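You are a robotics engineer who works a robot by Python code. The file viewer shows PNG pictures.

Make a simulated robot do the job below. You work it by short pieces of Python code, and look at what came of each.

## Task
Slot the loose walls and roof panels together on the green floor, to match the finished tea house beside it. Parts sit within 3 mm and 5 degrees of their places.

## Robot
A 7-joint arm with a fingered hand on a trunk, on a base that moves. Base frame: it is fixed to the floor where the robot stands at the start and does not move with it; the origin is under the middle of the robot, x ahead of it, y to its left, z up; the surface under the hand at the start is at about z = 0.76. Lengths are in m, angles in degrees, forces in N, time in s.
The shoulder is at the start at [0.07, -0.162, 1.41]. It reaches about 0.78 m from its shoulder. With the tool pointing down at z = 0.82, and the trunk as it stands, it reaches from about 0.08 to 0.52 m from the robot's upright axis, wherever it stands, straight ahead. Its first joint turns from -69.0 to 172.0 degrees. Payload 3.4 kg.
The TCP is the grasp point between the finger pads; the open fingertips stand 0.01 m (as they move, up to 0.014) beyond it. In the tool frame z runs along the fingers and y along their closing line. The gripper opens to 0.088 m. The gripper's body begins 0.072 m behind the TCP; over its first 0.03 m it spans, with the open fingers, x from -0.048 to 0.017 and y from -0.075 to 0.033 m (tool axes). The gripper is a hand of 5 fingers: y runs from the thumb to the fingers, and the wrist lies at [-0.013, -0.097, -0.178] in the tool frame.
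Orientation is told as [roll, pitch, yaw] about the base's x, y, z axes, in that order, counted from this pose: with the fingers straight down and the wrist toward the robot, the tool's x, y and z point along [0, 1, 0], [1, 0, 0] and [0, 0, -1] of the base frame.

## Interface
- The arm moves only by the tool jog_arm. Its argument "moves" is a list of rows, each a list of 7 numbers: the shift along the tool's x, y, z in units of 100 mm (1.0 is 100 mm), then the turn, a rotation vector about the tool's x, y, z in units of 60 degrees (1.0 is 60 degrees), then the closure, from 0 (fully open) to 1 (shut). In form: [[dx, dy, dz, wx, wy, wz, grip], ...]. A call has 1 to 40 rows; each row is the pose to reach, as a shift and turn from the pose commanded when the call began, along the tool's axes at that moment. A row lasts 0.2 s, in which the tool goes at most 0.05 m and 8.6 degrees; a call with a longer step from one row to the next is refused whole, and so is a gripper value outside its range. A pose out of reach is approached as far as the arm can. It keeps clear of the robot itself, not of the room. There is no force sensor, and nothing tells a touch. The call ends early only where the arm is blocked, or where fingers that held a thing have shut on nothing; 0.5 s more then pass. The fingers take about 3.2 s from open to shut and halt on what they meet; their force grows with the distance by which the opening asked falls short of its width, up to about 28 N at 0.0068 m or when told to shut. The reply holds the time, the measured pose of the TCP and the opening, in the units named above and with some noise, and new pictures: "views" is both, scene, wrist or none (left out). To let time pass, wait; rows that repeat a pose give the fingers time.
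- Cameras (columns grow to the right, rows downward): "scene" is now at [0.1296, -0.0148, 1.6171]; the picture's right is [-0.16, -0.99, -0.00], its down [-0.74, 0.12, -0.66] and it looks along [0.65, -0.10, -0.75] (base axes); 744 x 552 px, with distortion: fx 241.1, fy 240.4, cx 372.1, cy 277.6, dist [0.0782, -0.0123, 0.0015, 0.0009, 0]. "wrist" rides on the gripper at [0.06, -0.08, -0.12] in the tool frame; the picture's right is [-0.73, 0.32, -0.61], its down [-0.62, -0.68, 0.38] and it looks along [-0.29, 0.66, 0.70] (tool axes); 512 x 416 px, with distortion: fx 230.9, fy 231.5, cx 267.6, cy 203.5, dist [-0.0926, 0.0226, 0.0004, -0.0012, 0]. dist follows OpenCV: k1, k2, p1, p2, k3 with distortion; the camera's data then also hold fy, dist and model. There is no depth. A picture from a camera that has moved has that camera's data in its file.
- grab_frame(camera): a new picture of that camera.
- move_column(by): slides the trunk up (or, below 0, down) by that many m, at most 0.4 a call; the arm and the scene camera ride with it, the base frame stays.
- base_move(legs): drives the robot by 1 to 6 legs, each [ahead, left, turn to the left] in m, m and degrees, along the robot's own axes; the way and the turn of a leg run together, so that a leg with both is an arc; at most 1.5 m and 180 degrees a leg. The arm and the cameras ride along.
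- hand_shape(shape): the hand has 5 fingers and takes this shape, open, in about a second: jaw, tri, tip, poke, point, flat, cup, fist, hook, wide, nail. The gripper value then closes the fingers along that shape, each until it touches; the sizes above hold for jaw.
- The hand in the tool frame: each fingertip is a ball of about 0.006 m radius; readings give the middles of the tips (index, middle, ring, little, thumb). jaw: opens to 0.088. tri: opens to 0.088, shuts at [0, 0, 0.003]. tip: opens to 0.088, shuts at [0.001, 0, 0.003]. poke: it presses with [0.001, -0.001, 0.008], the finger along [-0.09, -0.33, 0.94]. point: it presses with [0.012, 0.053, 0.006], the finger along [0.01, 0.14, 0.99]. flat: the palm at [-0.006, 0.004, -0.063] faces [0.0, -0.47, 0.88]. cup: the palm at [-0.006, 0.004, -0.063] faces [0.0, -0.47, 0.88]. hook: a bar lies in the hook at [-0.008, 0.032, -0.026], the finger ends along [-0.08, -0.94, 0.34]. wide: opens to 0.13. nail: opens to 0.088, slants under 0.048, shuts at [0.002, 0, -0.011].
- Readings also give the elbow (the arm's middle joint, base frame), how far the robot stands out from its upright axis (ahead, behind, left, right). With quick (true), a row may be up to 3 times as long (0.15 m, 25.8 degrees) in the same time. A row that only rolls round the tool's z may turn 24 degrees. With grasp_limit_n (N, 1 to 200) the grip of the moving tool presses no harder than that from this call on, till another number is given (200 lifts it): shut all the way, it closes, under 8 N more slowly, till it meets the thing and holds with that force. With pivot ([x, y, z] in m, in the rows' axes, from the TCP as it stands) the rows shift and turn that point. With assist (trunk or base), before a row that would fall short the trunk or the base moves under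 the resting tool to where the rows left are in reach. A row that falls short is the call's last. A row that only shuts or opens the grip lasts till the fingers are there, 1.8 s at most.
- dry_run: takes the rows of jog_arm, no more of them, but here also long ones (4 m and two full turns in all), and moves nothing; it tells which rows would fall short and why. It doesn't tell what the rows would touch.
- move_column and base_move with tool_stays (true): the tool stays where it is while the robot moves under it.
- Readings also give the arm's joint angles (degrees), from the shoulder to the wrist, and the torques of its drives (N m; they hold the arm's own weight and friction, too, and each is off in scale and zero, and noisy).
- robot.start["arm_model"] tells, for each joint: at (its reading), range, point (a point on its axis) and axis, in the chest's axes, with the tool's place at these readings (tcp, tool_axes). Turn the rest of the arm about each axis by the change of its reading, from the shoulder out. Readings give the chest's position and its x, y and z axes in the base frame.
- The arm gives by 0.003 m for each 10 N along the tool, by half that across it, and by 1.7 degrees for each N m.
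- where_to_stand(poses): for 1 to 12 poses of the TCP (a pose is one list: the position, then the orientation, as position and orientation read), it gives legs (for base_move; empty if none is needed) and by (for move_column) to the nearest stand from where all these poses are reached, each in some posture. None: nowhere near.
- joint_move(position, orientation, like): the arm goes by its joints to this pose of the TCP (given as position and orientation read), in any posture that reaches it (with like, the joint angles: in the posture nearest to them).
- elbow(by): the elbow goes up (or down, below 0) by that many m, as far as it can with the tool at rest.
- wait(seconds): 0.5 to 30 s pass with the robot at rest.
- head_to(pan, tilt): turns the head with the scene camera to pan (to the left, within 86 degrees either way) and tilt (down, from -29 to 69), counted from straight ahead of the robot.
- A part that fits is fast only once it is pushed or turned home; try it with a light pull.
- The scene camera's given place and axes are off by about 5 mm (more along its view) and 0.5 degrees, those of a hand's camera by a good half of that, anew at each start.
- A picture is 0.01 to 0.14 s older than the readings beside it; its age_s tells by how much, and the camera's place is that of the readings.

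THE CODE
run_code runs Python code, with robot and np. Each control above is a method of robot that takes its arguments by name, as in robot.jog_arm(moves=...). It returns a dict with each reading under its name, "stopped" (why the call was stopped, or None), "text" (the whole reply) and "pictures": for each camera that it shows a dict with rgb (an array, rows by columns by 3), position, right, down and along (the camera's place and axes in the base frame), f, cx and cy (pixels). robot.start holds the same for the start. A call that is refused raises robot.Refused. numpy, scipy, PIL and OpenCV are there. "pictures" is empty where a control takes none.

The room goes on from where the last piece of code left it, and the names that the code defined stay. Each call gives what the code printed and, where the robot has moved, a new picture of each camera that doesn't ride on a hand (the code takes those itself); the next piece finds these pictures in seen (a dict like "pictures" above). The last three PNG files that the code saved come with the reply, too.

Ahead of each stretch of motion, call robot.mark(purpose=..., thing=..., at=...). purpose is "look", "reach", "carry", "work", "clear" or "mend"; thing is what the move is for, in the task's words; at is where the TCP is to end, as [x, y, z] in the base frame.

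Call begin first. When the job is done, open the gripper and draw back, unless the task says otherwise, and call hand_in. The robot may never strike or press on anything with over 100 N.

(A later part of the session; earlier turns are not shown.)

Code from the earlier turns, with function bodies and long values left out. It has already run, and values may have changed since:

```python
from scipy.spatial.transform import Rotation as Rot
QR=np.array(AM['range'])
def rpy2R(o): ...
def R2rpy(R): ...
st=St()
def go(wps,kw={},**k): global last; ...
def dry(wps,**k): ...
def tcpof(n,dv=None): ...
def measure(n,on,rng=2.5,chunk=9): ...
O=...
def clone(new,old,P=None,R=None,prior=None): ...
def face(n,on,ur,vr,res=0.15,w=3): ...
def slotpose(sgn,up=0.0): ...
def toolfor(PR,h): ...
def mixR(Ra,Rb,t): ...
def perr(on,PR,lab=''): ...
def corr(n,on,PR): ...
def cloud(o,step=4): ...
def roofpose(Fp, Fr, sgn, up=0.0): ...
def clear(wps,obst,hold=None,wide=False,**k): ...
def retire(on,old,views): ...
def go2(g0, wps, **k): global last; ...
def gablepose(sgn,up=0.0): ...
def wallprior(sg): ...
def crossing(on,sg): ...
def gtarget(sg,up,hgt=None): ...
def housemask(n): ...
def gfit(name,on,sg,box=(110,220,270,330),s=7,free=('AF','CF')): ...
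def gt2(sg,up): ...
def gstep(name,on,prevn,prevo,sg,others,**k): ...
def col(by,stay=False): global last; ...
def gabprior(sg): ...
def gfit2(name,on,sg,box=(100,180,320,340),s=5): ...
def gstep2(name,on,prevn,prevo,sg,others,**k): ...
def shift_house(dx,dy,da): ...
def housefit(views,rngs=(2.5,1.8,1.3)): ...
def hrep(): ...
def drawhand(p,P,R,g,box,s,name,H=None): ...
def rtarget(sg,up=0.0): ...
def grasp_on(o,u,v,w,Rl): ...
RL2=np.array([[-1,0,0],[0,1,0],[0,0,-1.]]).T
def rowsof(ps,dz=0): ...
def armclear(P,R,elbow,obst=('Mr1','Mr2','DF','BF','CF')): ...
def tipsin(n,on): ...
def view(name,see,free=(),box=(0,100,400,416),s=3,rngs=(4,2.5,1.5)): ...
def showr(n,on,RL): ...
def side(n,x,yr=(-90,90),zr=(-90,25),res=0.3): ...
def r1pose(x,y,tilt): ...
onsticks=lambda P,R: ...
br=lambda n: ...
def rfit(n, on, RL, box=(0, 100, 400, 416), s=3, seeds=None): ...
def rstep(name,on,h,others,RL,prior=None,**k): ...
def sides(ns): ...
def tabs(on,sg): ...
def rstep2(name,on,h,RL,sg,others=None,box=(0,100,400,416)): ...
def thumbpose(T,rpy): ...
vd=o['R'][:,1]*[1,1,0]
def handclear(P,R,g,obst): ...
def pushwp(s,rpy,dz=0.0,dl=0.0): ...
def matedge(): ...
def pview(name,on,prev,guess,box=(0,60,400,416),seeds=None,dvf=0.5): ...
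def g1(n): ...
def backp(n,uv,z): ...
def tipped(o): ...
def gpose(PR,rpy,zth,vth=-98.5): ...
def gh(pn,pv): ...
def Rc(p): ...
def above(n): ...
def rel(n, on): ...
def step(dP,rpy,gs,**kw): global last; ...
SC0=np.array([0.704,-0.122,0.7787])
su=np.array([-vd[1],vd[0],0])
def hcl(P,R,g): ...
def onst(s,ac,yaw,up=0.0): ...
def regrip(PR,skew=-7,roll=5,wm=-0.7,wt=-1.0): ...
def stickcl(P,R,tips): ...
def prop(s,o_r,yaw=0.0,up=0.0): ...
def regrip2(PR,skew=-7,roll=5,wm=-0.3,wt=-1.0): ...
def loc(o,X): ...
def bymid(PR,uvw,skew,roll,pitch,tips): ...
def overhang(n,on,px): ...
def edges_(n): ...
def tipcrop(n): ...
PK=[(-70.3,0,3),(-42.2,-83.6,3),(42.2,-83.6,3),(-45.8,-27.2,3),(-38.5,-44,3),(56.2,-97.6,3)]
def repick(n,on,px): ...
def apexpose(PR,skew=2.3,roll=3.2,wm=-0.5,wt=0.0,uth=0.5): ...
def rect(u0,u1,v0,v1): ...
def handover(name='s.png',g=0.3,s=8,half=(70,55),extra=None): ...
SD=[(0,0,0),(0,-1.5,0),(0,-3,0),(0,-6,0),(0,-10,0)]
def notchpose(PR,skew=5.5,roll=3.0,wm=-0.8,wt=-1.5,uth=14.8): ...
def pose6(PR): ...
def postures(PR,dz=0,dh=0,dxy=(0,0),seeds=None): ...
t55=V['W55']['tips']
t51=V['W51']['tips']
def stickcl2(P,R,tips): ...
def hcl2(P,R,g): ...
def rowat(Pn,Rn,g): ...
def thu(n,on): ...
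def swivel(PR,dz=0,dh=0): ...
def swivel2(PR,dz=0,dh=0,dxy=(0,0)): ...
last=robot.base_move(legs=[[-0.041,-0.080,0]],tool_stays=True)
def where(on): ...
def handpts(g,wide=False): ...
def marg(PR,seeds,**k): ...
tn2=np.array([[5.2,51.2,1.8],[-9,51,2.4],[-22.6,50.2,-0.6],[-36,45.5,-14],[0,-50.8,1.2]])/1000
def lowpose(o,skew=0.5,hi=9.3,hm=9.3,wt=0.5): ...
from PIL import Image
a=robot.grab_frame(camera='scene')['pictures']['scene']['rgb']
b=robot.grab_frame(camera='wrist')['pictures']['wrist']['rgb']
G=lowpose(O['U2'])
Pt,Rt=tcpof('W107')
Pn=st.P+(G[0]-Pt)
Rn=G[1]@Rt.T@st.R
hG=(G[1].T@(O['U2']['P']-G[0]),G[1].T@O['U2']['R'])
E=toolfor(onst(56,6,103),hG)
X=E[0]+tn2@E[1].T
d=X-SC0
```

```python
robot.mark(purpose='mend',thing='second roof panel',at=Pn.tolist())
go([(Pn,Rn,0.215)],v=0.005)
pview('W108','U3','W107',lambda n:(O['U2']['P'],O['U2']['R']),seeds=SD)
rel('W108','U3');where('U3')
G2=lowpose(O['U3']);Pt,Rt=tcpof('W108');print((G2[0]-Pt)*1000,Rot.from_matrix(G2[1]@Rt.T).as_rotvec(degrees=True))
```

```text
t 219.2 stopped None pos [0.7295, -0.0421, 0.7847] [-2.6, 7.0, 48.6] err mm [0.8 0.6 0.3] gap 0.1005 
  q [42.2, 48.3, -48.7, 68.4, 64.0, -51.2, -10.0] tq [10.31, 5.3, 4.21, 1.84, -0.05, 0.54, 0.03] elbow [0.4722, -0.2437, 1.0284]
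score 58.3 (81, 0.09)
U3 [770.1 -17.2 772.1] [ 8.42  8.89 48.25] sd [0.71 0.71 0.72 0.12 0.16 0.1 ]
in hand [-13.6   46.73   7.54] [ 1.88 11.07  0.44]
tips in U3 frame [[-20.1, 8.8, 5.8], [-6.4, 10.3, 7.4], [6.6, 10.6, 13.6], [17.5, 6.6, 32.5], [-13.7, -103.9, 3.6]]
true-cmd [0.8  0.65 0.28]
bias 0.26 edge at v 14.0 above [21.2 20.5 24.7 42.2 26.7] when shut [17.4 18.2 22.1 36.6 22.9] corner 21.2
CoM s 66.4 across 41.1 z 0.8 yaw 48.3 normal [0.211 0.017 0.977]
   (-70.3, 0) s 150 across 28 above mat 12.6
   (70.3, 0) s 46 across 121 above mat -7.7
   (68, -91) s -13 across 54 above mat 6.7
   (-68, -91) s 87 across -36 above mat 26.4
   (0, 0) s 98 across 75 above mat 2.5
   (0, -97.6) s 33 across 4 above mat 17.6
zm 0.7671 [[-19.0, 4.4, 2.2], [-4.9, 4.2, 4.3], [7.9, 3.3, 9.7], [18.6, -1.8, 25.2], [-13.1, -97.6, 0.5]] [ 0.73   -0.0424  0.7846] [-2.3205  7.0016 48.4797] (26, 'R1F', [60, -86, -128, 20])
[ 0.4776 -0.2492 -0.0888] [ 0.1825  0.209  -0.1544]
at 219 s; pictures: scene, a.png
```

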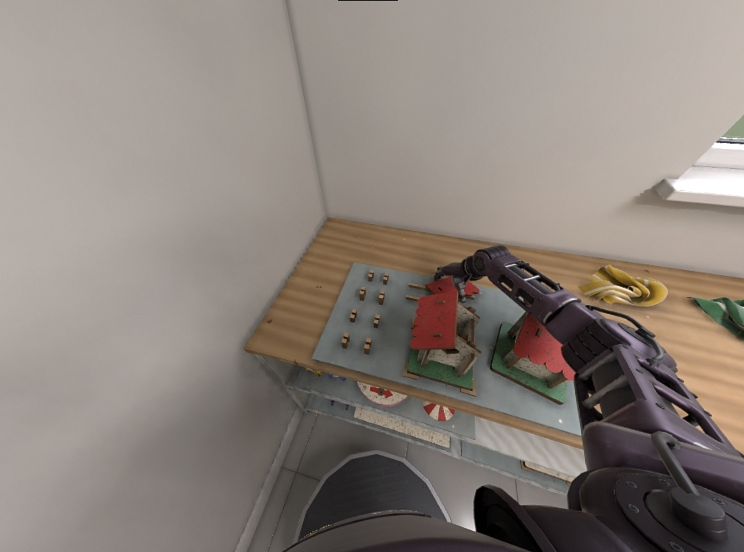

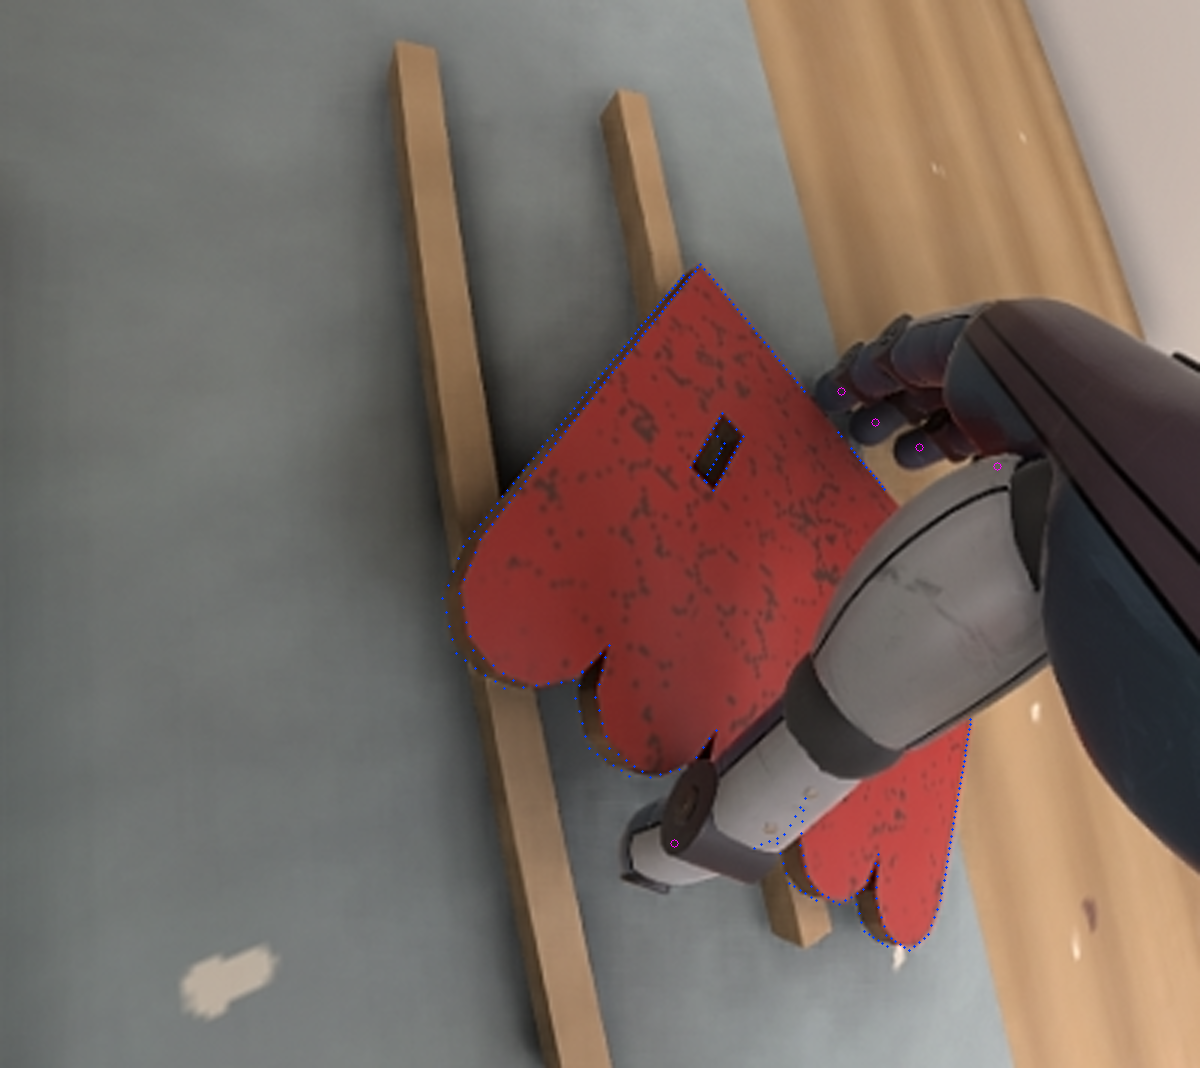

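```python
off=Pt-st.P
def bythumb(s,ac,hz,rpy):
    R=rpy2R(rpy);X=SC0+su*s/1000+vd*ac/1000+[0,0,hz/1000-0.012];return X-R@tn2[4],R
def tipsS(P,R,tp=None):
    d=P+(tn2 if tp is None else tp)@R.T-SC0;return (np.c_[d@su,d@vd,d[:,2]+0.012]*1000).round(1)
print(tipsS(Pt,Rt).tolist())
WW=[bythumb(40,-4,23.5,(-2.3,0.0,56)),bythumb(24,-2,22.5,(-2.3,-0.5,80)),bythumb(5,2,21,(-2.3,-1.2,103.5)),bythumb(5,2,18.5,(-2.3,-1.6,103.5))]
for P,R in WW: print(P,R2rpy(R),tipsS(P,R).tolist(),hcl2(P,R,0.285))
dR=st.R@Rt.T
wp=[(P-off,R,0.4) for P,R in WW]
dry([(p,r,0.215) for p,r,g in wp],v=0.008,w=4)
CH=np.array(last['chest position']);CA=np.array(last['chest axes']).T
qq=np.array(last['joint angles'])
for P,R in WW:
    p=postures((P,R),seeds=[qq]);print(p,armclear(P,R,p[0][2]) if p else None)
```

```text
[[115.7, 65.9, 9.7], [105.2, 75.5, 9.8], [95.2, 84.5, 13.5], [83.9, 91.1, 28.0], [42.5, -4.0, 23.0]]
[ 0.7247 -0.0404  0.7914] [-2.3  0.  56. ] [[122.3, 56.5, 22.7], [113.1, 67.4, 22.7], [104.0, 77.3, 26.2], [92.2, 84.3, 40.1], [40.0, -4.0, 23.5]] (26, 'CF', [60, -86, -128, 20])
[ 0.7086 -0.0483  0.7908] [-2.3 -0.5 80. ] [[123.8, 19.8, 22.6], [119.9, 33.5, 22.6], [115.5, 46.2, 26.1], [107.5, 57.4, 40.0], [24.0, -2.0, 22.5]] (38, 'CF', [60, -86, -128, 20])
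[ 0.6936 -0.0675  0.79  ] [ -2.3  -1.2 103.5] [[105.2, -17.8, 22.3], [107.0, -3.7, 22.3], [108.1, 9.7, 25.8], [105.0, 23.2, 39.6], [5.0, 2.0, 21.0]] (11, 'Mr2', [60, -86, -128, 20])
[ 0.6936 -0.0675  0.7878] [ -2.3  -1.6 103.5] [[105.2, -17.8, 20.5], [107.0, -3.7, 20.5], [108.1, 9.8, 24.0], [104.9, 23.2, 37.8], [5.0, 2.0, 18.5]] (9, 'Mr2', [60, -86, -128, 20])
15 every row is in reach
fingertips at the last pose, as now bent (base frame): [[0.676, -0.014, 0.791], [0.689, -0.01, 0.79], [0.702, -0.007, 0.794], [0.716, -0.007, 0.811], [0.707, -0.123, 0.788]]
[(42, array([ 44.,  54., -58.,  71.,  79., -39., -21.]), array([ 0.47, -0.27,  1.05]), 17)] (18, 'Mr2')
[(33, array([ 48.,  54., -63.,  62., 106., -48., -64.]), array([ 0.48, -0.26,  1.06]), 22)] (23, 'Mr2')
[(19, array([ 59.,  52., -80.,  49., 128., -62., -97.]), array([ 0.5 , -0.24,  1.07]), 36)] (35, 'Mr2')
[(19, array([ 58.,  51., -80.,  48., 128., -62., -98.]), array([ 0.5 , -0.24,  1.07]), 34)] (34, 'Mr2')
at 219 s; pictures: scene
```

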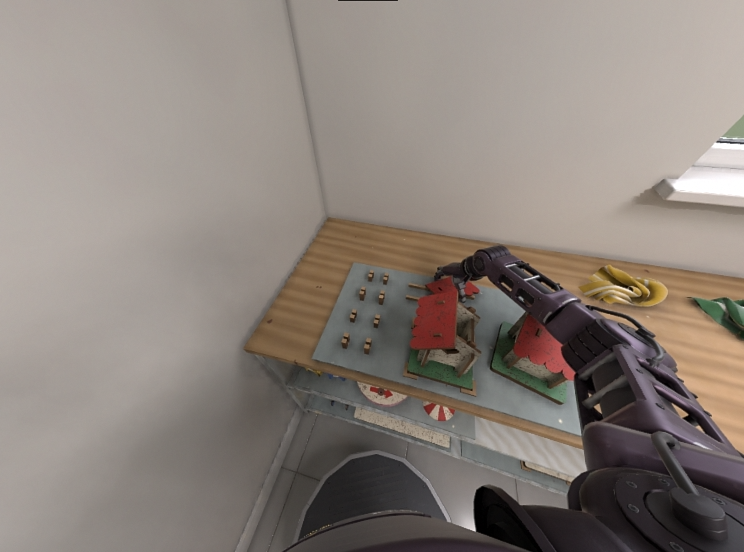

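```python
robot.mark(purpose='mend',thing='second roof panel',at=wp[-1][0].tolist())
step([0,0,0],None,[0.285]+[0.40]*7,grasp_limit_n=3)
def held(): return last['stopped'] is None and last['fingertips'][0][1]-last['fingertips'][4][1]>0.098
pics=[]
if held():
    r=go(wp[:2],kw=dict(views='wrist'),v=0.005,w=3.5);pics.append(r['pictures']['wrist']['rgb']);print(last['fingertips'])
    ac_=armclear(WW[3][0],WW[3][1],last['elbow'],obst=('Mr1','Mr2'));print(ac_)
    if held() and ac_[0]>8:
        r=go(wp[2:],kw=dict(views='wrist'),v=0.005,w=3.5);pics.append(r['pictures']['wrist']['rgb']);print(last['fingertips'])
if pics: Image.fromarray(np.hstack(pics).astype('uint8')).resize((900*len(pics),731),Image.LANCZOS).save('w.png')
```

```text
t 222.0 stopped None pos [0.7297, -0.0426, 0.7859] [-2.4, 7.4, 48.6] err mm [1.  0.1 1.5] gap 0.0887 
  q [42.4, 48.3, -48.7, 68.3, 64.4, -51.7, -10.2] tq [9.53, 4.92, 3.6, 1.82, 0.08, 0.27, 0.07] elbow [0.4734, -0.2443, 1.0318]
[[0.0049, 0.0523, 0.0012], [-0.0088, 0.0523, 0.0017], [-0.0224, 0.0481, 0.0006], [-0.0358, 0.0459, -0.0159], [0.0, -0.0495, 0.0014]]
t 223.4 stopped stopped in row 6: the held thing left the tool; the commanded pose is now the measured one pos [0.7204, -0.0424, 0.7928] [-2.6, -0.7, 63.0] err mm [12.6  6.5  2.2] gap 0.0795 
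  q [37.8, 51.5, -44.8, 70.0, 80.2, -46.0, -34.6] tq [9.5, 6.62, 4.31, 1.69, 0.22, 0.21, 0.04] elbow [0.4606, -0.2663, 1.0287]
time: 223.4
position: [0.7204, -0.0424, 0.7928]
orientation: [-2.6, -0.7, 63.0]
finger_gap: 0.0795
shape: wide
fingertips: [[0.0043, 0.0452, 0.003], [-0.0094, 0.046, 0.0024], [-0.0224, 0.0451, 0.0018], [-0.0357, 0.0453, -0.014], [-0.0003, -0.0451, 0.0033]]
joint angles: [37.8, 51.5, -44.8, 70.0, 80.2, -46.0, -34.6]
joint torques: [9.5, 6.62, 4.31, 1.69, 0.22, 0.21, 0.04]
elbow: [0.4606, -0.2663, 1.0287]
joints allow a turn about the tool's z of: [80.0, -40.0]
trunk travel left (down, up): [-0.666, 0.274]
robot x, y, heading: [0.0829, -0.0319, 29.7]
stands out: [0.615, 0.261, 0.261, 0.466]
chest position: [0.0849, -0.0328, 1.1799]
chest axes: [[0.8705, 0.4921, -0.0006], [-0.4921, 0.8705, 0.0022], [0.0016, -0.0016, 1.0]]
head pan, tilt: [-9.2, 49.0]
stopped in row 6: the held thing left the tool; the commanded pose is now the measured one
[[0.0043, 0.0452, 0.003], [-0.0094, 0.046, 0.0024], [-0.0224, 0.0451, 0.0018], [-0.0357, 0.0453, -0.014], [-0.0003, -0.0451, 0.0033]]
(12, 'Mr2')
at 223 s; pictures: scene, w.png
```

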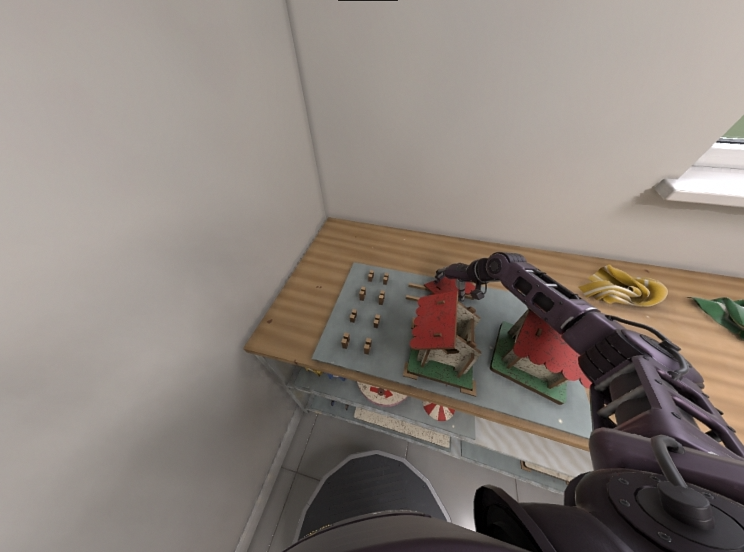

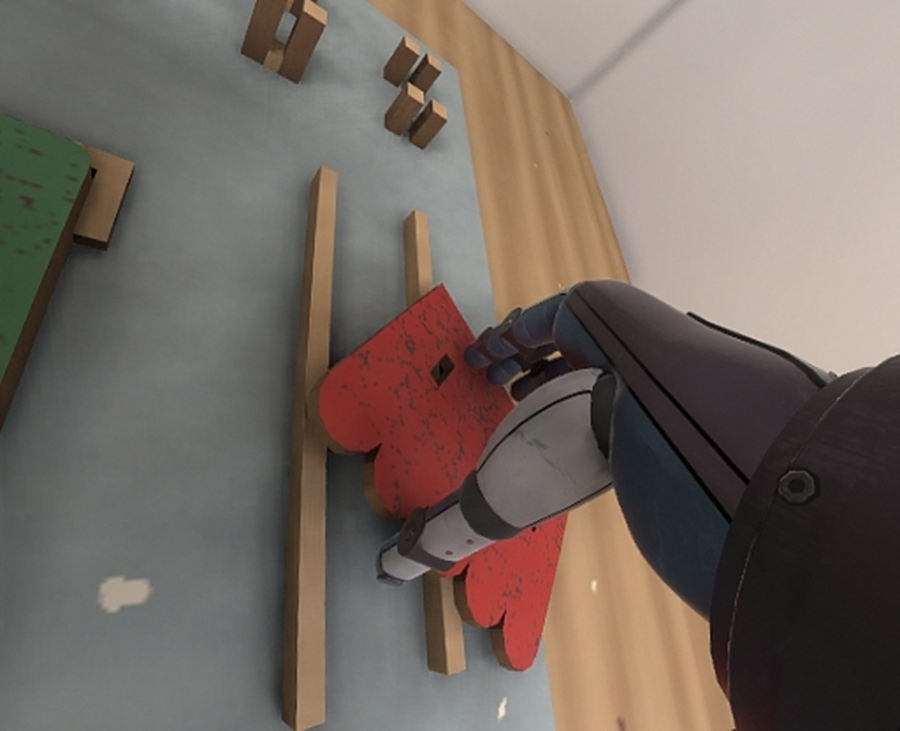

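```python
st.P,st.R=np.array(last['position']),rpy2R(last['orientation']);st.g=0.40
pview('W109','U4','W108',lambda n:(O['U3']['P']+O['U3']['R'][:,1]*0.004,O['U3']['R']))
where('U4');print(tipsS(*tcpof('W109'),np.array(last['fingertips'])))
```

```text
score 49.0 (64, 0.06)
U4 [772.  -10.5 771.9] [ 8.69  8.43 50.96] sd [0.73 0.71 0.73 0.14 0.16 0.12]
in hand [-30.48  51.6   22.91] [ 8.46 12.04 12.51]
tips in U4 frame [[-35.5, -16.4, 10.8], [-22.7, -13.0, 14.5], [-10.2, -11.4, 17.8], [-0.6, -11.2, 36.1], [-10.3, -102.7, 0.4]]
true-cmd [-0. -0.  0.]
CoM s 71.3 across 45.2 z 0.2 yaw 51.0 normal [0.209 0.017 0.978]
   (-70.3, 0) s 154 across 29 above mat 12.8
   (70.3, 0) s 55 across 126 above mat -8.2
   (68, -91) s -8 across 62 above mat 5.4
   (-68, -91) s 88 across -33 above mat 25.8
   (0, 0) s 105 across 77 above mat 2.3
   (0, -97.6) s 36 across 10 above mat 16.6
[[118.3  44.2  23.5]
 [111.6  56.2  24.7]
 [104.   66.6  25.9]
 [ 97.3  77.3  42.3]
 [ 39.4  -0.1  22.3]]
at 223 s; pictures: a.png
```

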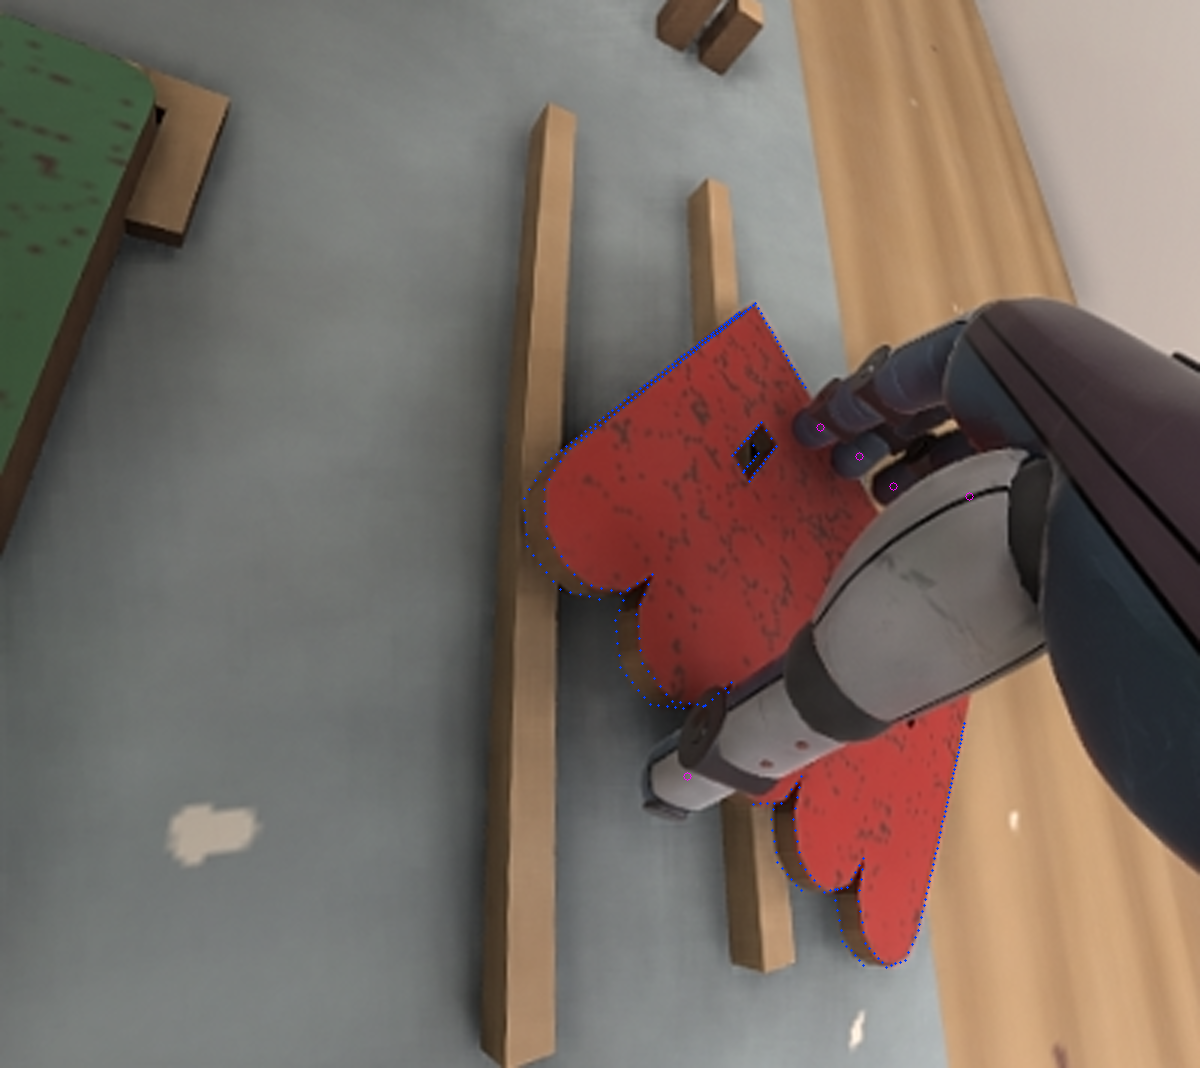

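```python
to=np.array([[5,57.7,-2.6],[-8.8,59.1,-1.5],[-22.7,59.5,-5.1],[-37,56,-21.7],[-0.4,-58.7,-3.0]])/1000
o=O['U4']
def bymid(X,hz,rpy,tp=to):
    R=rpy2R(rpy);X=np.array([X[0],X[1],0.7667+hz/1000]);return X-R@tp[1],R
Xm=o['P']+o['R']@np.array([-5,10.5,4])/1000
A0=bymid(Xm,20,(-3.5,3,53));A1=bymid(Xm,10.3,(-3.5,7.5,51));A2=bymid(Xm-vd*0.036,15.5,(-3.5,5.0,64))
for A in (A0,A1,A2): print(A[0],tipsS(*A,to).tolist(),loc(o,A[0]+to@A[1].T).tolist(),hcl2(*A,0.19),armclear(*A,last['elbow']))
print(QR.tolist())
qq=np.array(last['joint angles'])
for dz in (0,0.02,0.04): print(dz,postures(WW[2],seeds=[qq],dz=dz))
```

```text
[ 0.7331 -0.0411  0.7878] [[124.1, 71.3, 20.3], [115.8, 82.5, 20.0], [107.1, 93.0, 24.4], [96.3, 101.1, 42.0], [34.4, -2.8, 27.1]] [[-20.4, 6.9, 13.4], [-6.7, 8.8, 15.4], [6.0, 9.2, 21.9], [16.6, 4.6, 40.9], [-9.4, -108.8, 4.7]] (28, 'R1F', [60, -86, -128, 20]) (15, 'Mr1')
[ 0.7318 -0.0394  0.7827] [[124.5, 71.6, 10.7], [115.8, 82.5, 10.3], [107.0, 93.0, 14.7], [96.9, 101.6, 32.4], [38.1, -4.9, 26.7]] [[-19.0, 8.8, 4.0], [-5.3, 10.2, 5.9], [7.5, 10.5, 12.4], [18.0, 6.8, 31.6], [-13.5, -107.6, 3.7]] (28, 'R1F', [60, -86, -128, 20]) (18, 'Mr1')
[ 0.7061 -0.0517  0.7853] [[121.8, 34.0, 15.9], [115.8, 46.5, 15.5], [109.4, 58.6, 19.9], [100.9, 68.9, 37.6], [19.9, -21.5, 26.7]] [[-44.0, -19.9, 1.2], [-31.0, -15.4, 3.5], [-18.8, -12.2, 10.3], [-8.2, -13.8, 29.8], [-12.1, -132.0, 0.4]] (15, 'CF', [60, -86, -128, 20]) (12, 'Mr1')
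[[-66.0, 170.0], [-23.0, 147.0], [-147.0, 147.0], [2.0, 144.0], [-164.0, 164.0], [-81.0, 81.0], [-172.0, 172.0]]
0 [(19, array([ 59.,  52., -80.,  49., 128., -62., -97.]), array([ 0.5 , -0.24,  1.07]), 36)]
0.02 [(18, array([  56.,   49.,  -78.,   44.,  128.,  -63., -101.]), array([ 0.5 , -0.23,  1.08]), 38)]
0.04 [(17, array([  54.,   45.,  -76.,   36.,  127.,  -64., -105.]), array([ 0.49, -0.21,  1.09]), 40)]
at 223 s; pictures: none, as the robot has not moved
```

```python
robot.mark(purpose='mend',thing='second roof panel',at=A1[0].tolist())
go([(st.P+[0,0,0.001],st.R,0.27),(A0[0]-off+[0,0,0.001],A0[1],0.19)],v=0.005,w=3.5)
print(last['fingertips'])
col(0.04,True)
pview('W110','U5','W109',lambda n:(O['U4']['P'],O['U4']['R']),seeds=SD)
rel('W110','U5');where('U5');print(tipsS(*tcpof('W110'),np.array(last['fingertips'])));print(armclear(*WW[2],last['elbow']))
```

```text
t 225.7 stopped None pos [0.7303, -0.0413, 0.7876] [-3.6, 3.1, 52.9] err mm [-2.   0.5 -0.9] gap 0.1012 
  q [40.3, 49.7, -47.2, 69.5, 67.8, -47.0, -17.2] tq [9.92, 6.31, 4.35, 2.28, -0.01, 0.6, 0.08] elbow [0.4684, -0.2534, 1.0277]
[[0.0052, 0.0575, -0.0012], [-0.0088, 0.0581, -0.0006], [-0.0229, 0.0594, -0.0051], [-0.0356, 0.0553, -0.0215], [-0.0001, -0.0585, -0.0032]]
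t 226.8 stopped None pos [0.7306, -0.0407, 0.7867] [-3.6, 3.0, 53.0] err mm [-1.7  1.1 -1.8] gap 0.1013 
  q [38.9, 45.7, -48.3, 61.6, 69.7, -41.8, -23.0] tq [10.01, 5.59, 4.11, 2.17, 0.0, 0.54, 0.09] elbow [0.4599, -0.2411, 1.0525]
[-0.706, 0.234] [0.0851, -0.0338, 1.2204]
score 51.2 (72, 0.11)
U5 [771.2  -9.3 771. ] [ 8.75  8.53 51.03] sd [0.71 0.71 0.72 0.12 0.15 0.11]
in hand [-12.72  50.25  13.91] [ 5.45 12.54  2.21]
tips in U5 frame [[-21.1, 5.2, 11.4], [-7.3, 6.3, 13.9], [5.4, 7.5, 21.5], [14.5, 2.2, 39.9], [-10.7, -110.2, 4.1]]
true-cmd [-1.69  1.09 -1.78]
bias -0.48 edge at v 12.0 above [27.1 27.4 32.7 50.  26.7] when shut [23.6 24.6 28.8 43.1 22. ] corner 21.2
CoM s 72.5 across 44.5 z -0.7 yaw 51.0 normal [0.21  0.018 0.977]
   (-70.3, 0) s 156 across 28 above mat 11.9
   (70.3, 0) s 57 across 125 above mat -9.2
   (68, -91) s -6 across 61 above mat 4.6
   (-68, -91) s 89 across -33 above mat 25.1
   (0, 0) s 106 across 77 above mat 1.3
   (0, -97.6) s 37 across 9 above mat 15.8
[[124.6  68.6  17.9]
 [115.7  79.4  18.1]
 [107.6  90.7  23.4]
 [ 97.4  97.1  40.8]
 [ 35.5  -5.3  26.3]]
(23, 'Mr2')
at 227 s; pictures: scene, a.png
```

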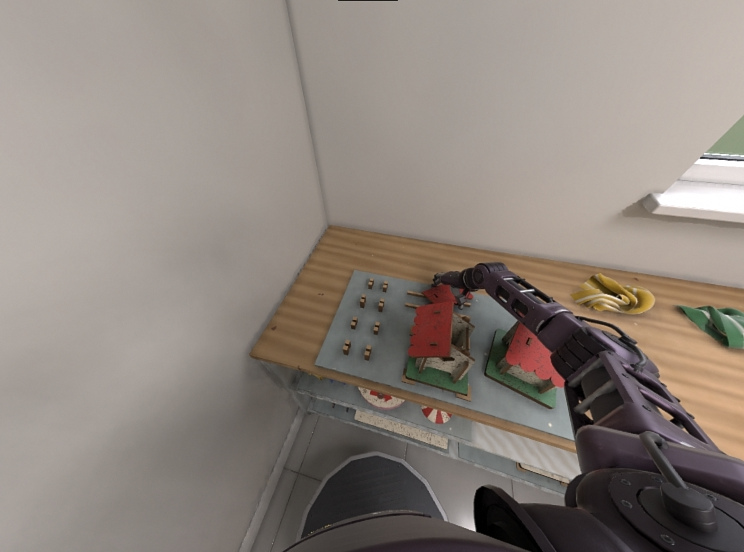

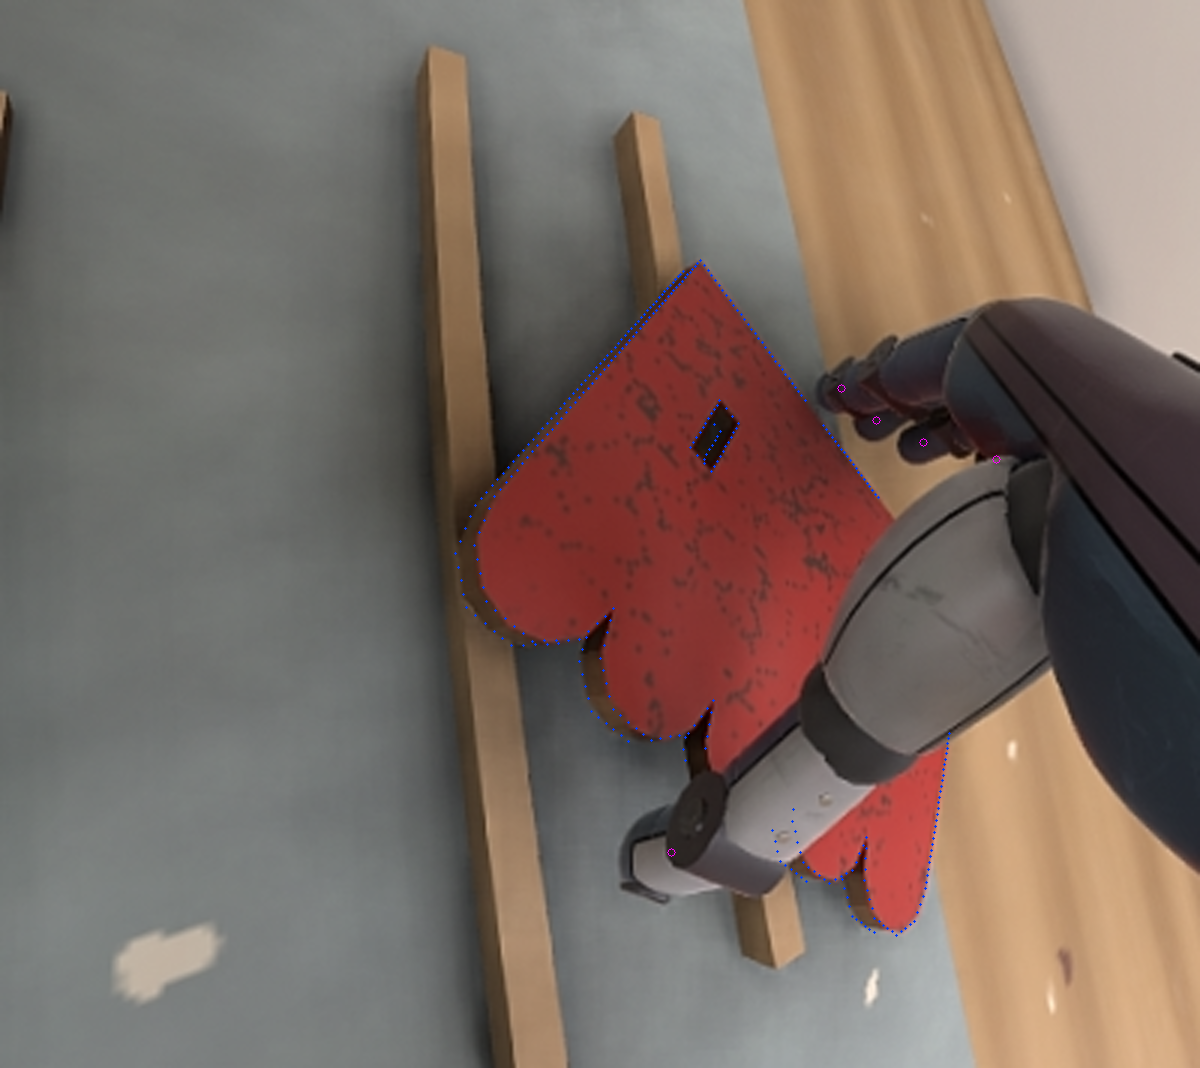

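```python
to=np.array([[5.1,57.5,-1.4],[-8.8,58.2,-0.7],[-22.8,59.4,-5.1],[-36,55.5,-21.6],[-0.2,-58.5,-3.1]])/1000
o=O['U5'];off=np.array([0,0.7,0])/1000
Xm=o['P']+o['R']@np.array([-5,10.5,4])/1000
Aa=bymid(Xm,16,(-2.5,4.5,51.5),to);A1=bymid(Xm,10.0,(-2.2,7.5,51),to);Ab=bymid(Xm-vd*0.007,10.0,(-2.2,7.5,51.5),to);A2=bymid(Xm-vd*0.034,15.5,(-2.2,5.0,60),to)
for A in (Aa,A1,Ab,A2): print(A[0],tipsS(*A,to).tolist(),hcl2(*A,0.19),armclear(*A,last['elbow']))
robot.mark(purpose='mend',thing='second roof panel',at=A2[0].tolist())
go([(A[0]-off,A[1],0.19) for A in (Aa,A1,Ab,A2)],v=0.0035,w=2.5)
pview('W111','U6','W110',lambda n:onst(66,23,62),seeds=[(a,0,b) for a in(-4,0,4) for b in(-8,-4,0,4,8)])
where('U6');print(tipsS(*tcpof('W111'),np.array(last['fingertips'])))
```

```text
[ 0.7318 -0.038   0.7862] [[126.2, 71.3, 16.1], [117.0, 81.8, 16.0], [108.6, 92.9, 20.9], [98.2, 100.1, 38.2], [39.1, -4.8, 27.2]] (26, 'R1F', [60, -86, -128, 20]) (29, 'Mr1')
[ 0.7316 -0.0374  0.7833] [[126.3, 71.4, 10.3], [117.0, 81.8, 10.0], [108.7, 93.0, 14.7], [98.8, 100.9, 32.1], [40.4, -4.9, 27.3]] (29, 'R1F', [60, -86, -128, 20]) (31, 'Mr1')
[ 0.725  -0.0384  0.7833] [[126.2, 64.3, 10.3], [117.0, 74.8, 10.0], [108.8, 86.1, 14.7], [98.9, 94.0, 32.1], [39.6, -11.2, 27.3]] (23, 'R1F', [60, -86, -128, 20]) (31, 'Mr1')
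[ 0.7043 -0.047   0.7862] [[124.5, 36.1, 15.7], [117.0, 47.8, 15.5], [110.4, 60.0, 20.3], [101.2, 68.9, 37.6], [27.2, -26.2, 27.7]] (17, 'CF', [60, -86, -128, 20]) (24, 'Mr1')
t 229.4 stopped None pos [0.7031, -0.0466, 0.7861] [-2.5, 5.0, 59.8] err mm [-1.2  1.1 -0.1] gap 0.1053 
  q [36.4, 48.7, -48.3, 67.2, 73.6, -44.9, -28.0] tq [9.32, 6.49, 4.32, 2.06, 0.19, 0.5, 0.01] elbow [0.4564, -0.2585, 1.0552]
score 9.2 (17, 0.14)
U6 [748.6 -13.3 760.6] [-6.82  9.14 61.16] sd [0.84 0.78 1.4  0.63 0.57 0.59]
in hand [-21.62  53.7   21.85] [ 4.02 -4.49 -1.68]
tips in U6 frame [[-25.0, 2.7, 27.1], [-10.7, 4.3, 24.8], [3.5, 3.7, 27.1], [17.3, -1.9, 42.1], [-23.8, -114.8, 19.4]]
true-cmd [-1.24  1.1  -0.14]
CoM s 65.4 across 28.1 z -10.6 yaw 61.2 normal [-0.028  0.195  0.98 ]
   (-70.3, 0) s 142 across -4 above mat -17.3
   (70.3, 0) s 66 across 113 above mat -0.8
   (68, -91) s -8 across 61 above mat 13.4
   (-68, -91) s 66 across -53 above mat -2.6
   (0, 0) s 104 across 54 above mat -9.1
   (0, -97.6) s 24 across 0 above mat 6.4
[[125.3  34.7  17.1]
 [118.4  47.6  16.3]
 [110.7  59.   20.3]
 [101.6  67.3  37.5]
 [ 27.  -29.2  28.4]]
at 229 s; pictures: scene, a.png
```

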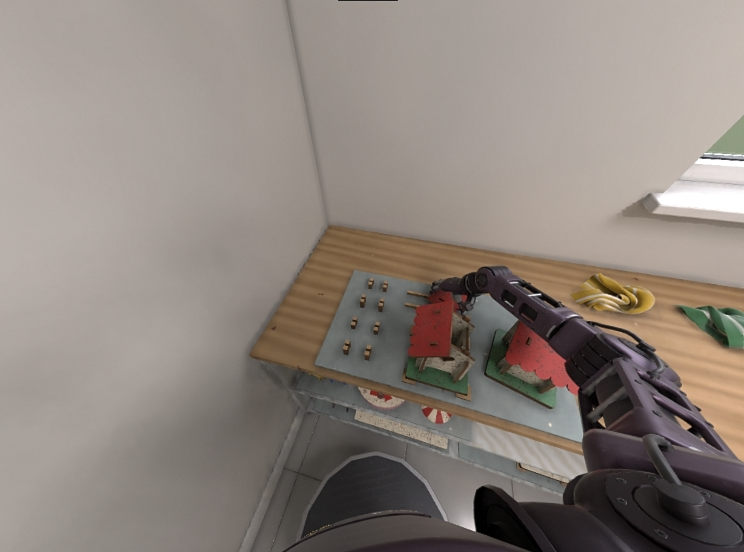

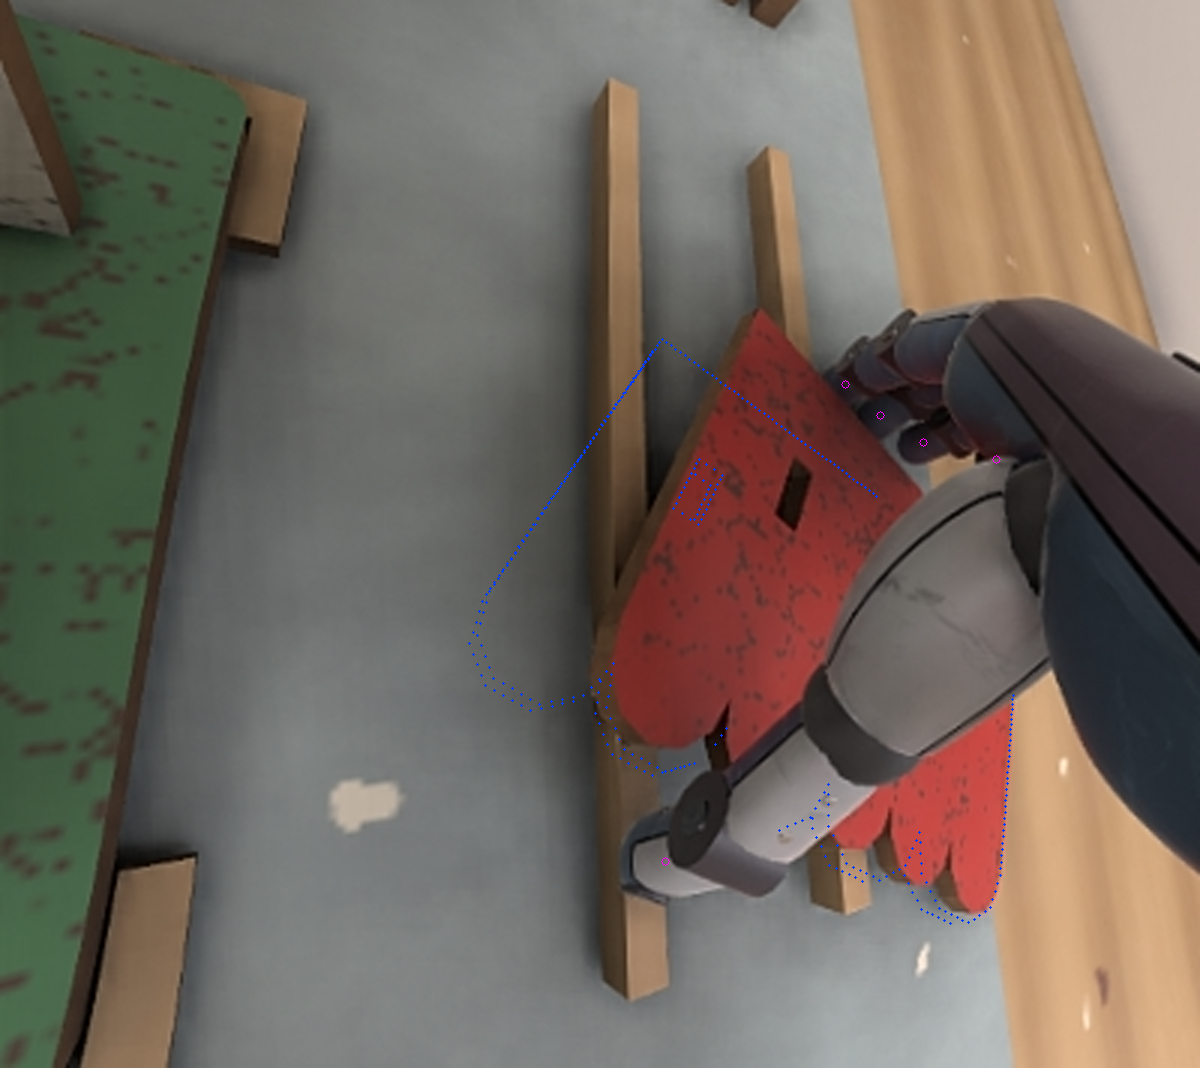

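```python
print(PK);print(last['fingertips'])
best=None
for ac in(30,35):
  for s_ in(60,66):
    Rr=Rot.from_rotvec(su*np.radians(12)).as_matrix();P_,R_=onst(s_,ac,59);pv=SC0+vd*0.029
    clone('U6','R2',pv+Rr@(P_-pv),Rr@R_);rfit('W111','U6',RL2,box=(0,60,400,416),seeds=[(0,0,0),(0,0,3),(0,0,-3)])
    n_=len(measure('W111','U6',1.0))
    if best is None or n_>best[0]: best=(n_,O['U6']['P'].copy(),O['U6']['R'].copy())
clone('U6','R2',*best[1:]);rfit('W111','U6',RL2,box=(0,60,400,416),seeds=SD);where('U6');print(tipsS(*tcpof('W111'),np.array(last['fingertips'])))
```

```text
[(-70.3, 0, 3), (-42.2, -83.6, 3), (42.2, -83.6, 3), (-45.8, -27.2, 3), (-38.5, -44, 3), (56.2, -97.6, 3)]
[[0.0055, 0.0575, -0.003], [-0.0089, 0.0594, -0.0017], [-0.0229, 0.0594, -0.0051], [-0.0356, 0.0553, -0.0215], [0.0006, -0.0602, -0.0038]]
score 13.7 (33, 0.22)
U6 [752.5 -16.8 778.3] [10.2   5.59 64.37] sd [0.76 0.78 0.77 0.32 0.29 0.25]
in hand [-27.55  51.09   4.53] [ 0.9  12.28 -4.51]
tips in U6 frame [[-33.3, 9.0, 0.5], [-18.9, 9.7, 2.3], [-5.9, 8.6, 8.6], [2.6, 3.4, 27.2], [-37.7, -108.7, -0.5]]
true-cmd [-1.24  1.1  -0.14]
score 7.4 (14, 0.11)
U6 [748.6 -13.1 775.2] [14.74  9.52 61.47] sd [1.02 0.8  1.48 0.5  0.43 0.26]
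in hand [-22.22  52.58   7.29] [ 4.69 17.02 -1.17]
tips in U6 frame [[-29.5, 5.0, 2.1], [-15.3, 6.5, 5.2], [-2.9, 5.8, 12.6], [4.4, 0.0, 31.6], [-26.0, -112.5, -5.5]]
true-cmd [-1.24  1.1  -0.14]
score 50.7 (71, 0.08)
U6 [756.6 -14.7 774.9] [10.53  6.04 65.52] sd [0.72 0.71 0.74 0.15 0.15 0.12]
in hand [-29.84  55.28   7.76] [ 1.44 12.47 -5.62]
tips in U6 frame [[-36.5, 5.6, 3.0], [-22.0, 6.1, 4.9], [-9.1, 4.6, 11.2], [-0.7, -1.0, 29.8], [-43.0, -112.0, 0.7]]
true-cmd [-1.24  1.1  -0.14]
score 17.6 (42, 0.19)
U6 [752.3 -12.5 779.4] [11.5   7.17 64.52] sd [0.88 0.73 1.29 0.42 0.24 0.15]
in hand [-25.3   54.61   3.09] [ 2.54 13.49 -4.52]
tips in U6 frame [[-31.1, 5.2, -1.0], [-16.7, 6.0, 1.1], [-3.9, 4.7, 7.7], [4.3, -1.0, 26.3], [-35.1, -112.4, -5.4]]
true-cmd [-1.24  1.1  -0.14]
score 50.7 (71, 0.08)
U6 [756.6 -14.7 774.9] [10.53  6.04 65.52] sd [0.72 0.71 0.74 0.15 0.15 0.12]
in hand [-29.84  55.28   7.76] [ 1.44 12.47 -5.62]
tips in U6 frame [[-36.5, 5.6, 3.0], [-22.0, 6.1, 4.9], [-9.1, 4.6, 11.2], [-0.7, -1.0, 29.8], [-43.0, -112.0, 0.7]]
true-cmd [-1.24  1.1  -0.14]
CoM s 61.2 across 38.8 z 1.1 yaw 65.5 normal [0.209 0.018 0.978]
   (-70.3, 0) s 138 across 2 above mat 18.0
   (70.3, 0) s 67 across 121 above mat -7.6
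   (68, -91) s -11 across 74 above mat 2.4
   (-68, -91) s 58 across -41 above mat 27.1
   (0, 0) s 102 across 61 above mat 5.2
   (0, -97.6) s 18 across 13 above mat 15.5
[[125.3  34.7  17.1]
 [118.4  47.6  16.3]
 [110.7  59.   20.3]
 [101.6  67.3  37.5]
 [ 27.  -29.2  28.4]]
at 229 s; pictures: a.png
```

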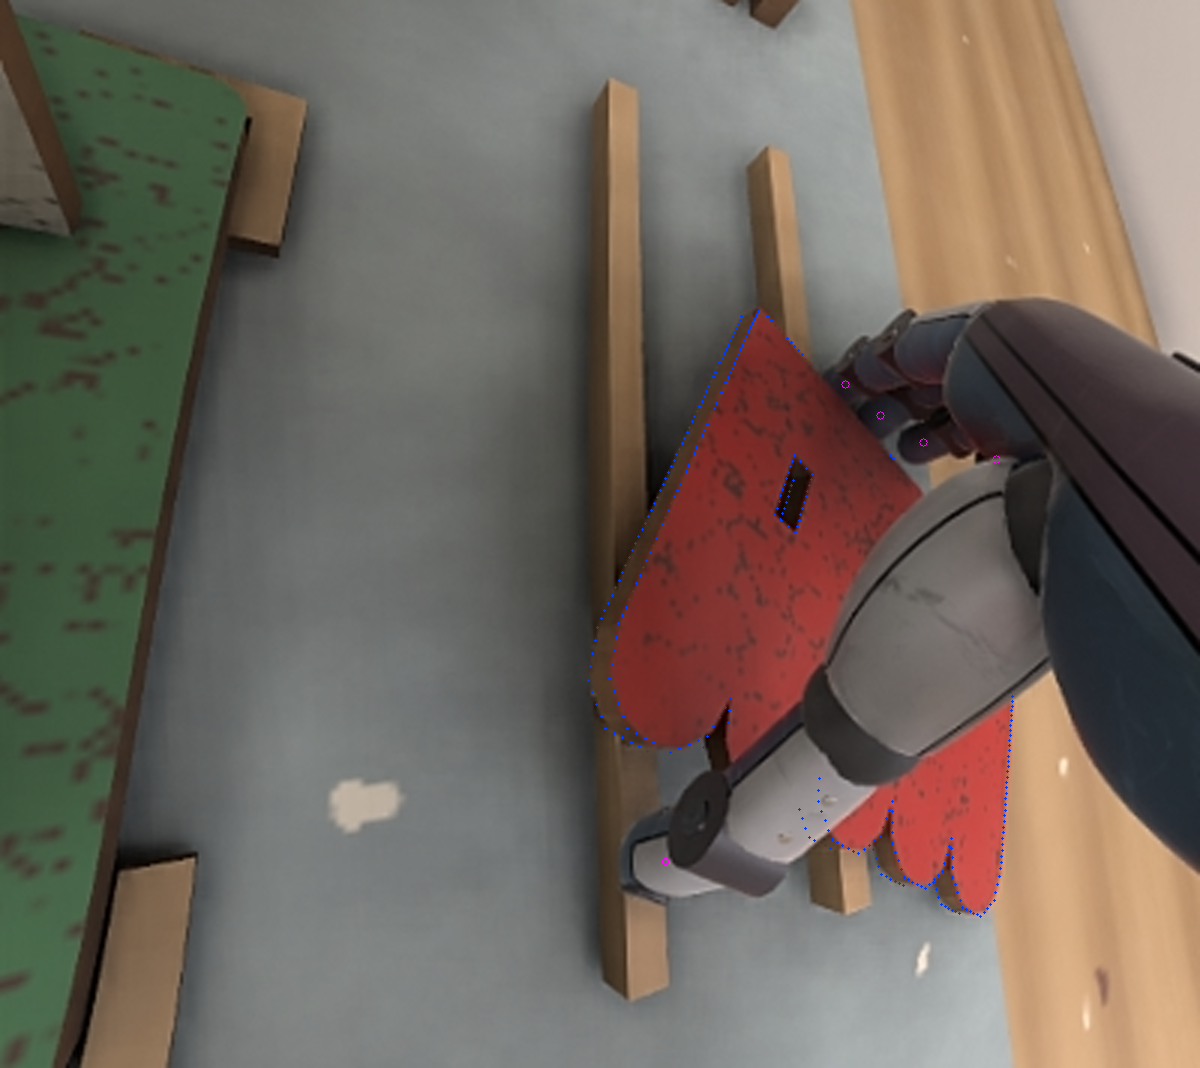

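```python
o=O['U6'];G=lowpose(o,skew=0.0,hi=10.0,hm=10.0,wt=-0.5)
Pt,Rt=tcpof('W111')
to=np.array(last['fingertips'])
G=(G[0]-G[1][:,1]*0.0005,G[1])
print(loc(o,G[0]+to@G[1].T).tolist(),tipsS(*G,to).tolist(),tipsS(*G).tolist())
Pn=st.P+(G[0]-Pt);Rn=G[1]
mid=(st.P+o['R'][:,1]*0.003+o['R'][:,0]*0.004,mixR(st.R,Rn,0.15),0.19)
robot.mark(purpose='mend',thing='second roof panel',at=Pn.tolist())
go([mid,(Pn,Rn,0.19)],v=0.005,w=3)
pview('W112','U7','W111',lambda n:(O['U6']['P'],O['U6']['R']),seeds=SD)
rel('W112','U7');where('U7')
G2=lowpose(O['U7'],skew=0.0,hi=10.0,hm=10.0,wt=-0.5);Pt,Rt=tcpof('W112');print((G2[0]-Pt)*1000,Rot.from_matrix(G2[1]@Rt.T).as_rotvec(degrees=True))
```

```text
zm 0.767 [[-18.0, 4.4, -0.7], [-4.1, 4.2, 1.9], [8.5, 3.3, 7.8], [18.6, -1.7, 23.8], [-13.1, -97.6, -0.5]] [ 0.7257 -0.0513  0.7836] [-2.3462  5.1941 65.3653] (36, 'CF', [60, -86, -128, 20])
[[-19.4, 10.1, 4.0], [-5.1, 12.0, 6.0], [7.8, 11.9, 12.4], [16.6, 7.5, 31.1], [-14.8, -107.6, 4.1]] [[120.6, 51.6, 14.5], [115.0, 65.0, 13.6], [108.5, 77.2, 17.6], [100.3, 86.4, 34.8], [16.6, -2.5, 26.2]] [[114.6, 48.7, 10.3], [107.3, 60.9, 10.3], [100.2, 72.3, 13.9], [90.9, 81.8, 28.2], [24.0, 2.6, 20.4]]
t 230.9 stopped None pos [0.7269, -0.0529, 0.7833] [-2.2, 5.4, 65.5] err mm [ 0.1 -0.  -0.5] gap 0.1053 
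  q [41.1, 44.1, -46.6, 53.5, 82.0, -49.0, -47.0] tq [10.28, 4.99, 3.39, 1.75, 0.14, 0.43, 0.1] elbow [0.4683, -0.2257, 1.057]
score 58.8 (83, 0.09)
U7 [757.2 -15.6 774.1] [10.59  6.21 65.62] sd [0.71 0.7  0.72 0.14 0.14 0.1 ]
in hand [-11.91  47.17   5.23] [ 0.82 12.78 -0.06]
tips in U7 frame [[-18.8, 10.3, 4.3], [-4.5, 12.1, 6.3], [8.4, 12.1, 12.7], [17.2, 7.7, 31.4], [-14.1, -107.5, 4.5]]
true-cmd [ 0.14 -0.02 -0.5 ]
bias -0.62 edge at v 46.4 above [23.4 22.4 26.4 43.6 26.6] when shut [18.3 19.  22.9 37.1 20.9] corner 26.7
CoM s 60.2 across 39.4 z 0.5 yaw 65.6 normal [0.211 0.021 0.977]
   (-70.3, 0) s 136 across 3 above mat 17.3
   (70.3, 0) s 66 across 121 above mat -8.4
   (68, -91) s -12 across 75 above mat 1.9
   (-68, -91) s 57 across -40 above mat 26.7
   (0, 0) s 101 across 62 above mat 4.5
   (0, -97.6) s 17 across 14 above mat 15.0
zm 0.7662 [[-18.0, 4.4, -0.7], [-4.1, 4.2, 1.8], [8.5, 3.3, 7.8], [18.6, -1.6, 23.8], [-13.1, -97.6, -0.5]] [ 0.7264 -0.0523  0.783 ] [-2.3436  5.3807 65.4607] (37, 'CF', [60, -86, -128, 20])
[-0.4702  0.6088 -0.2965] [-0.0418 -0.138  -0.0258]
at 231 s; pictures: scene, a.png
```

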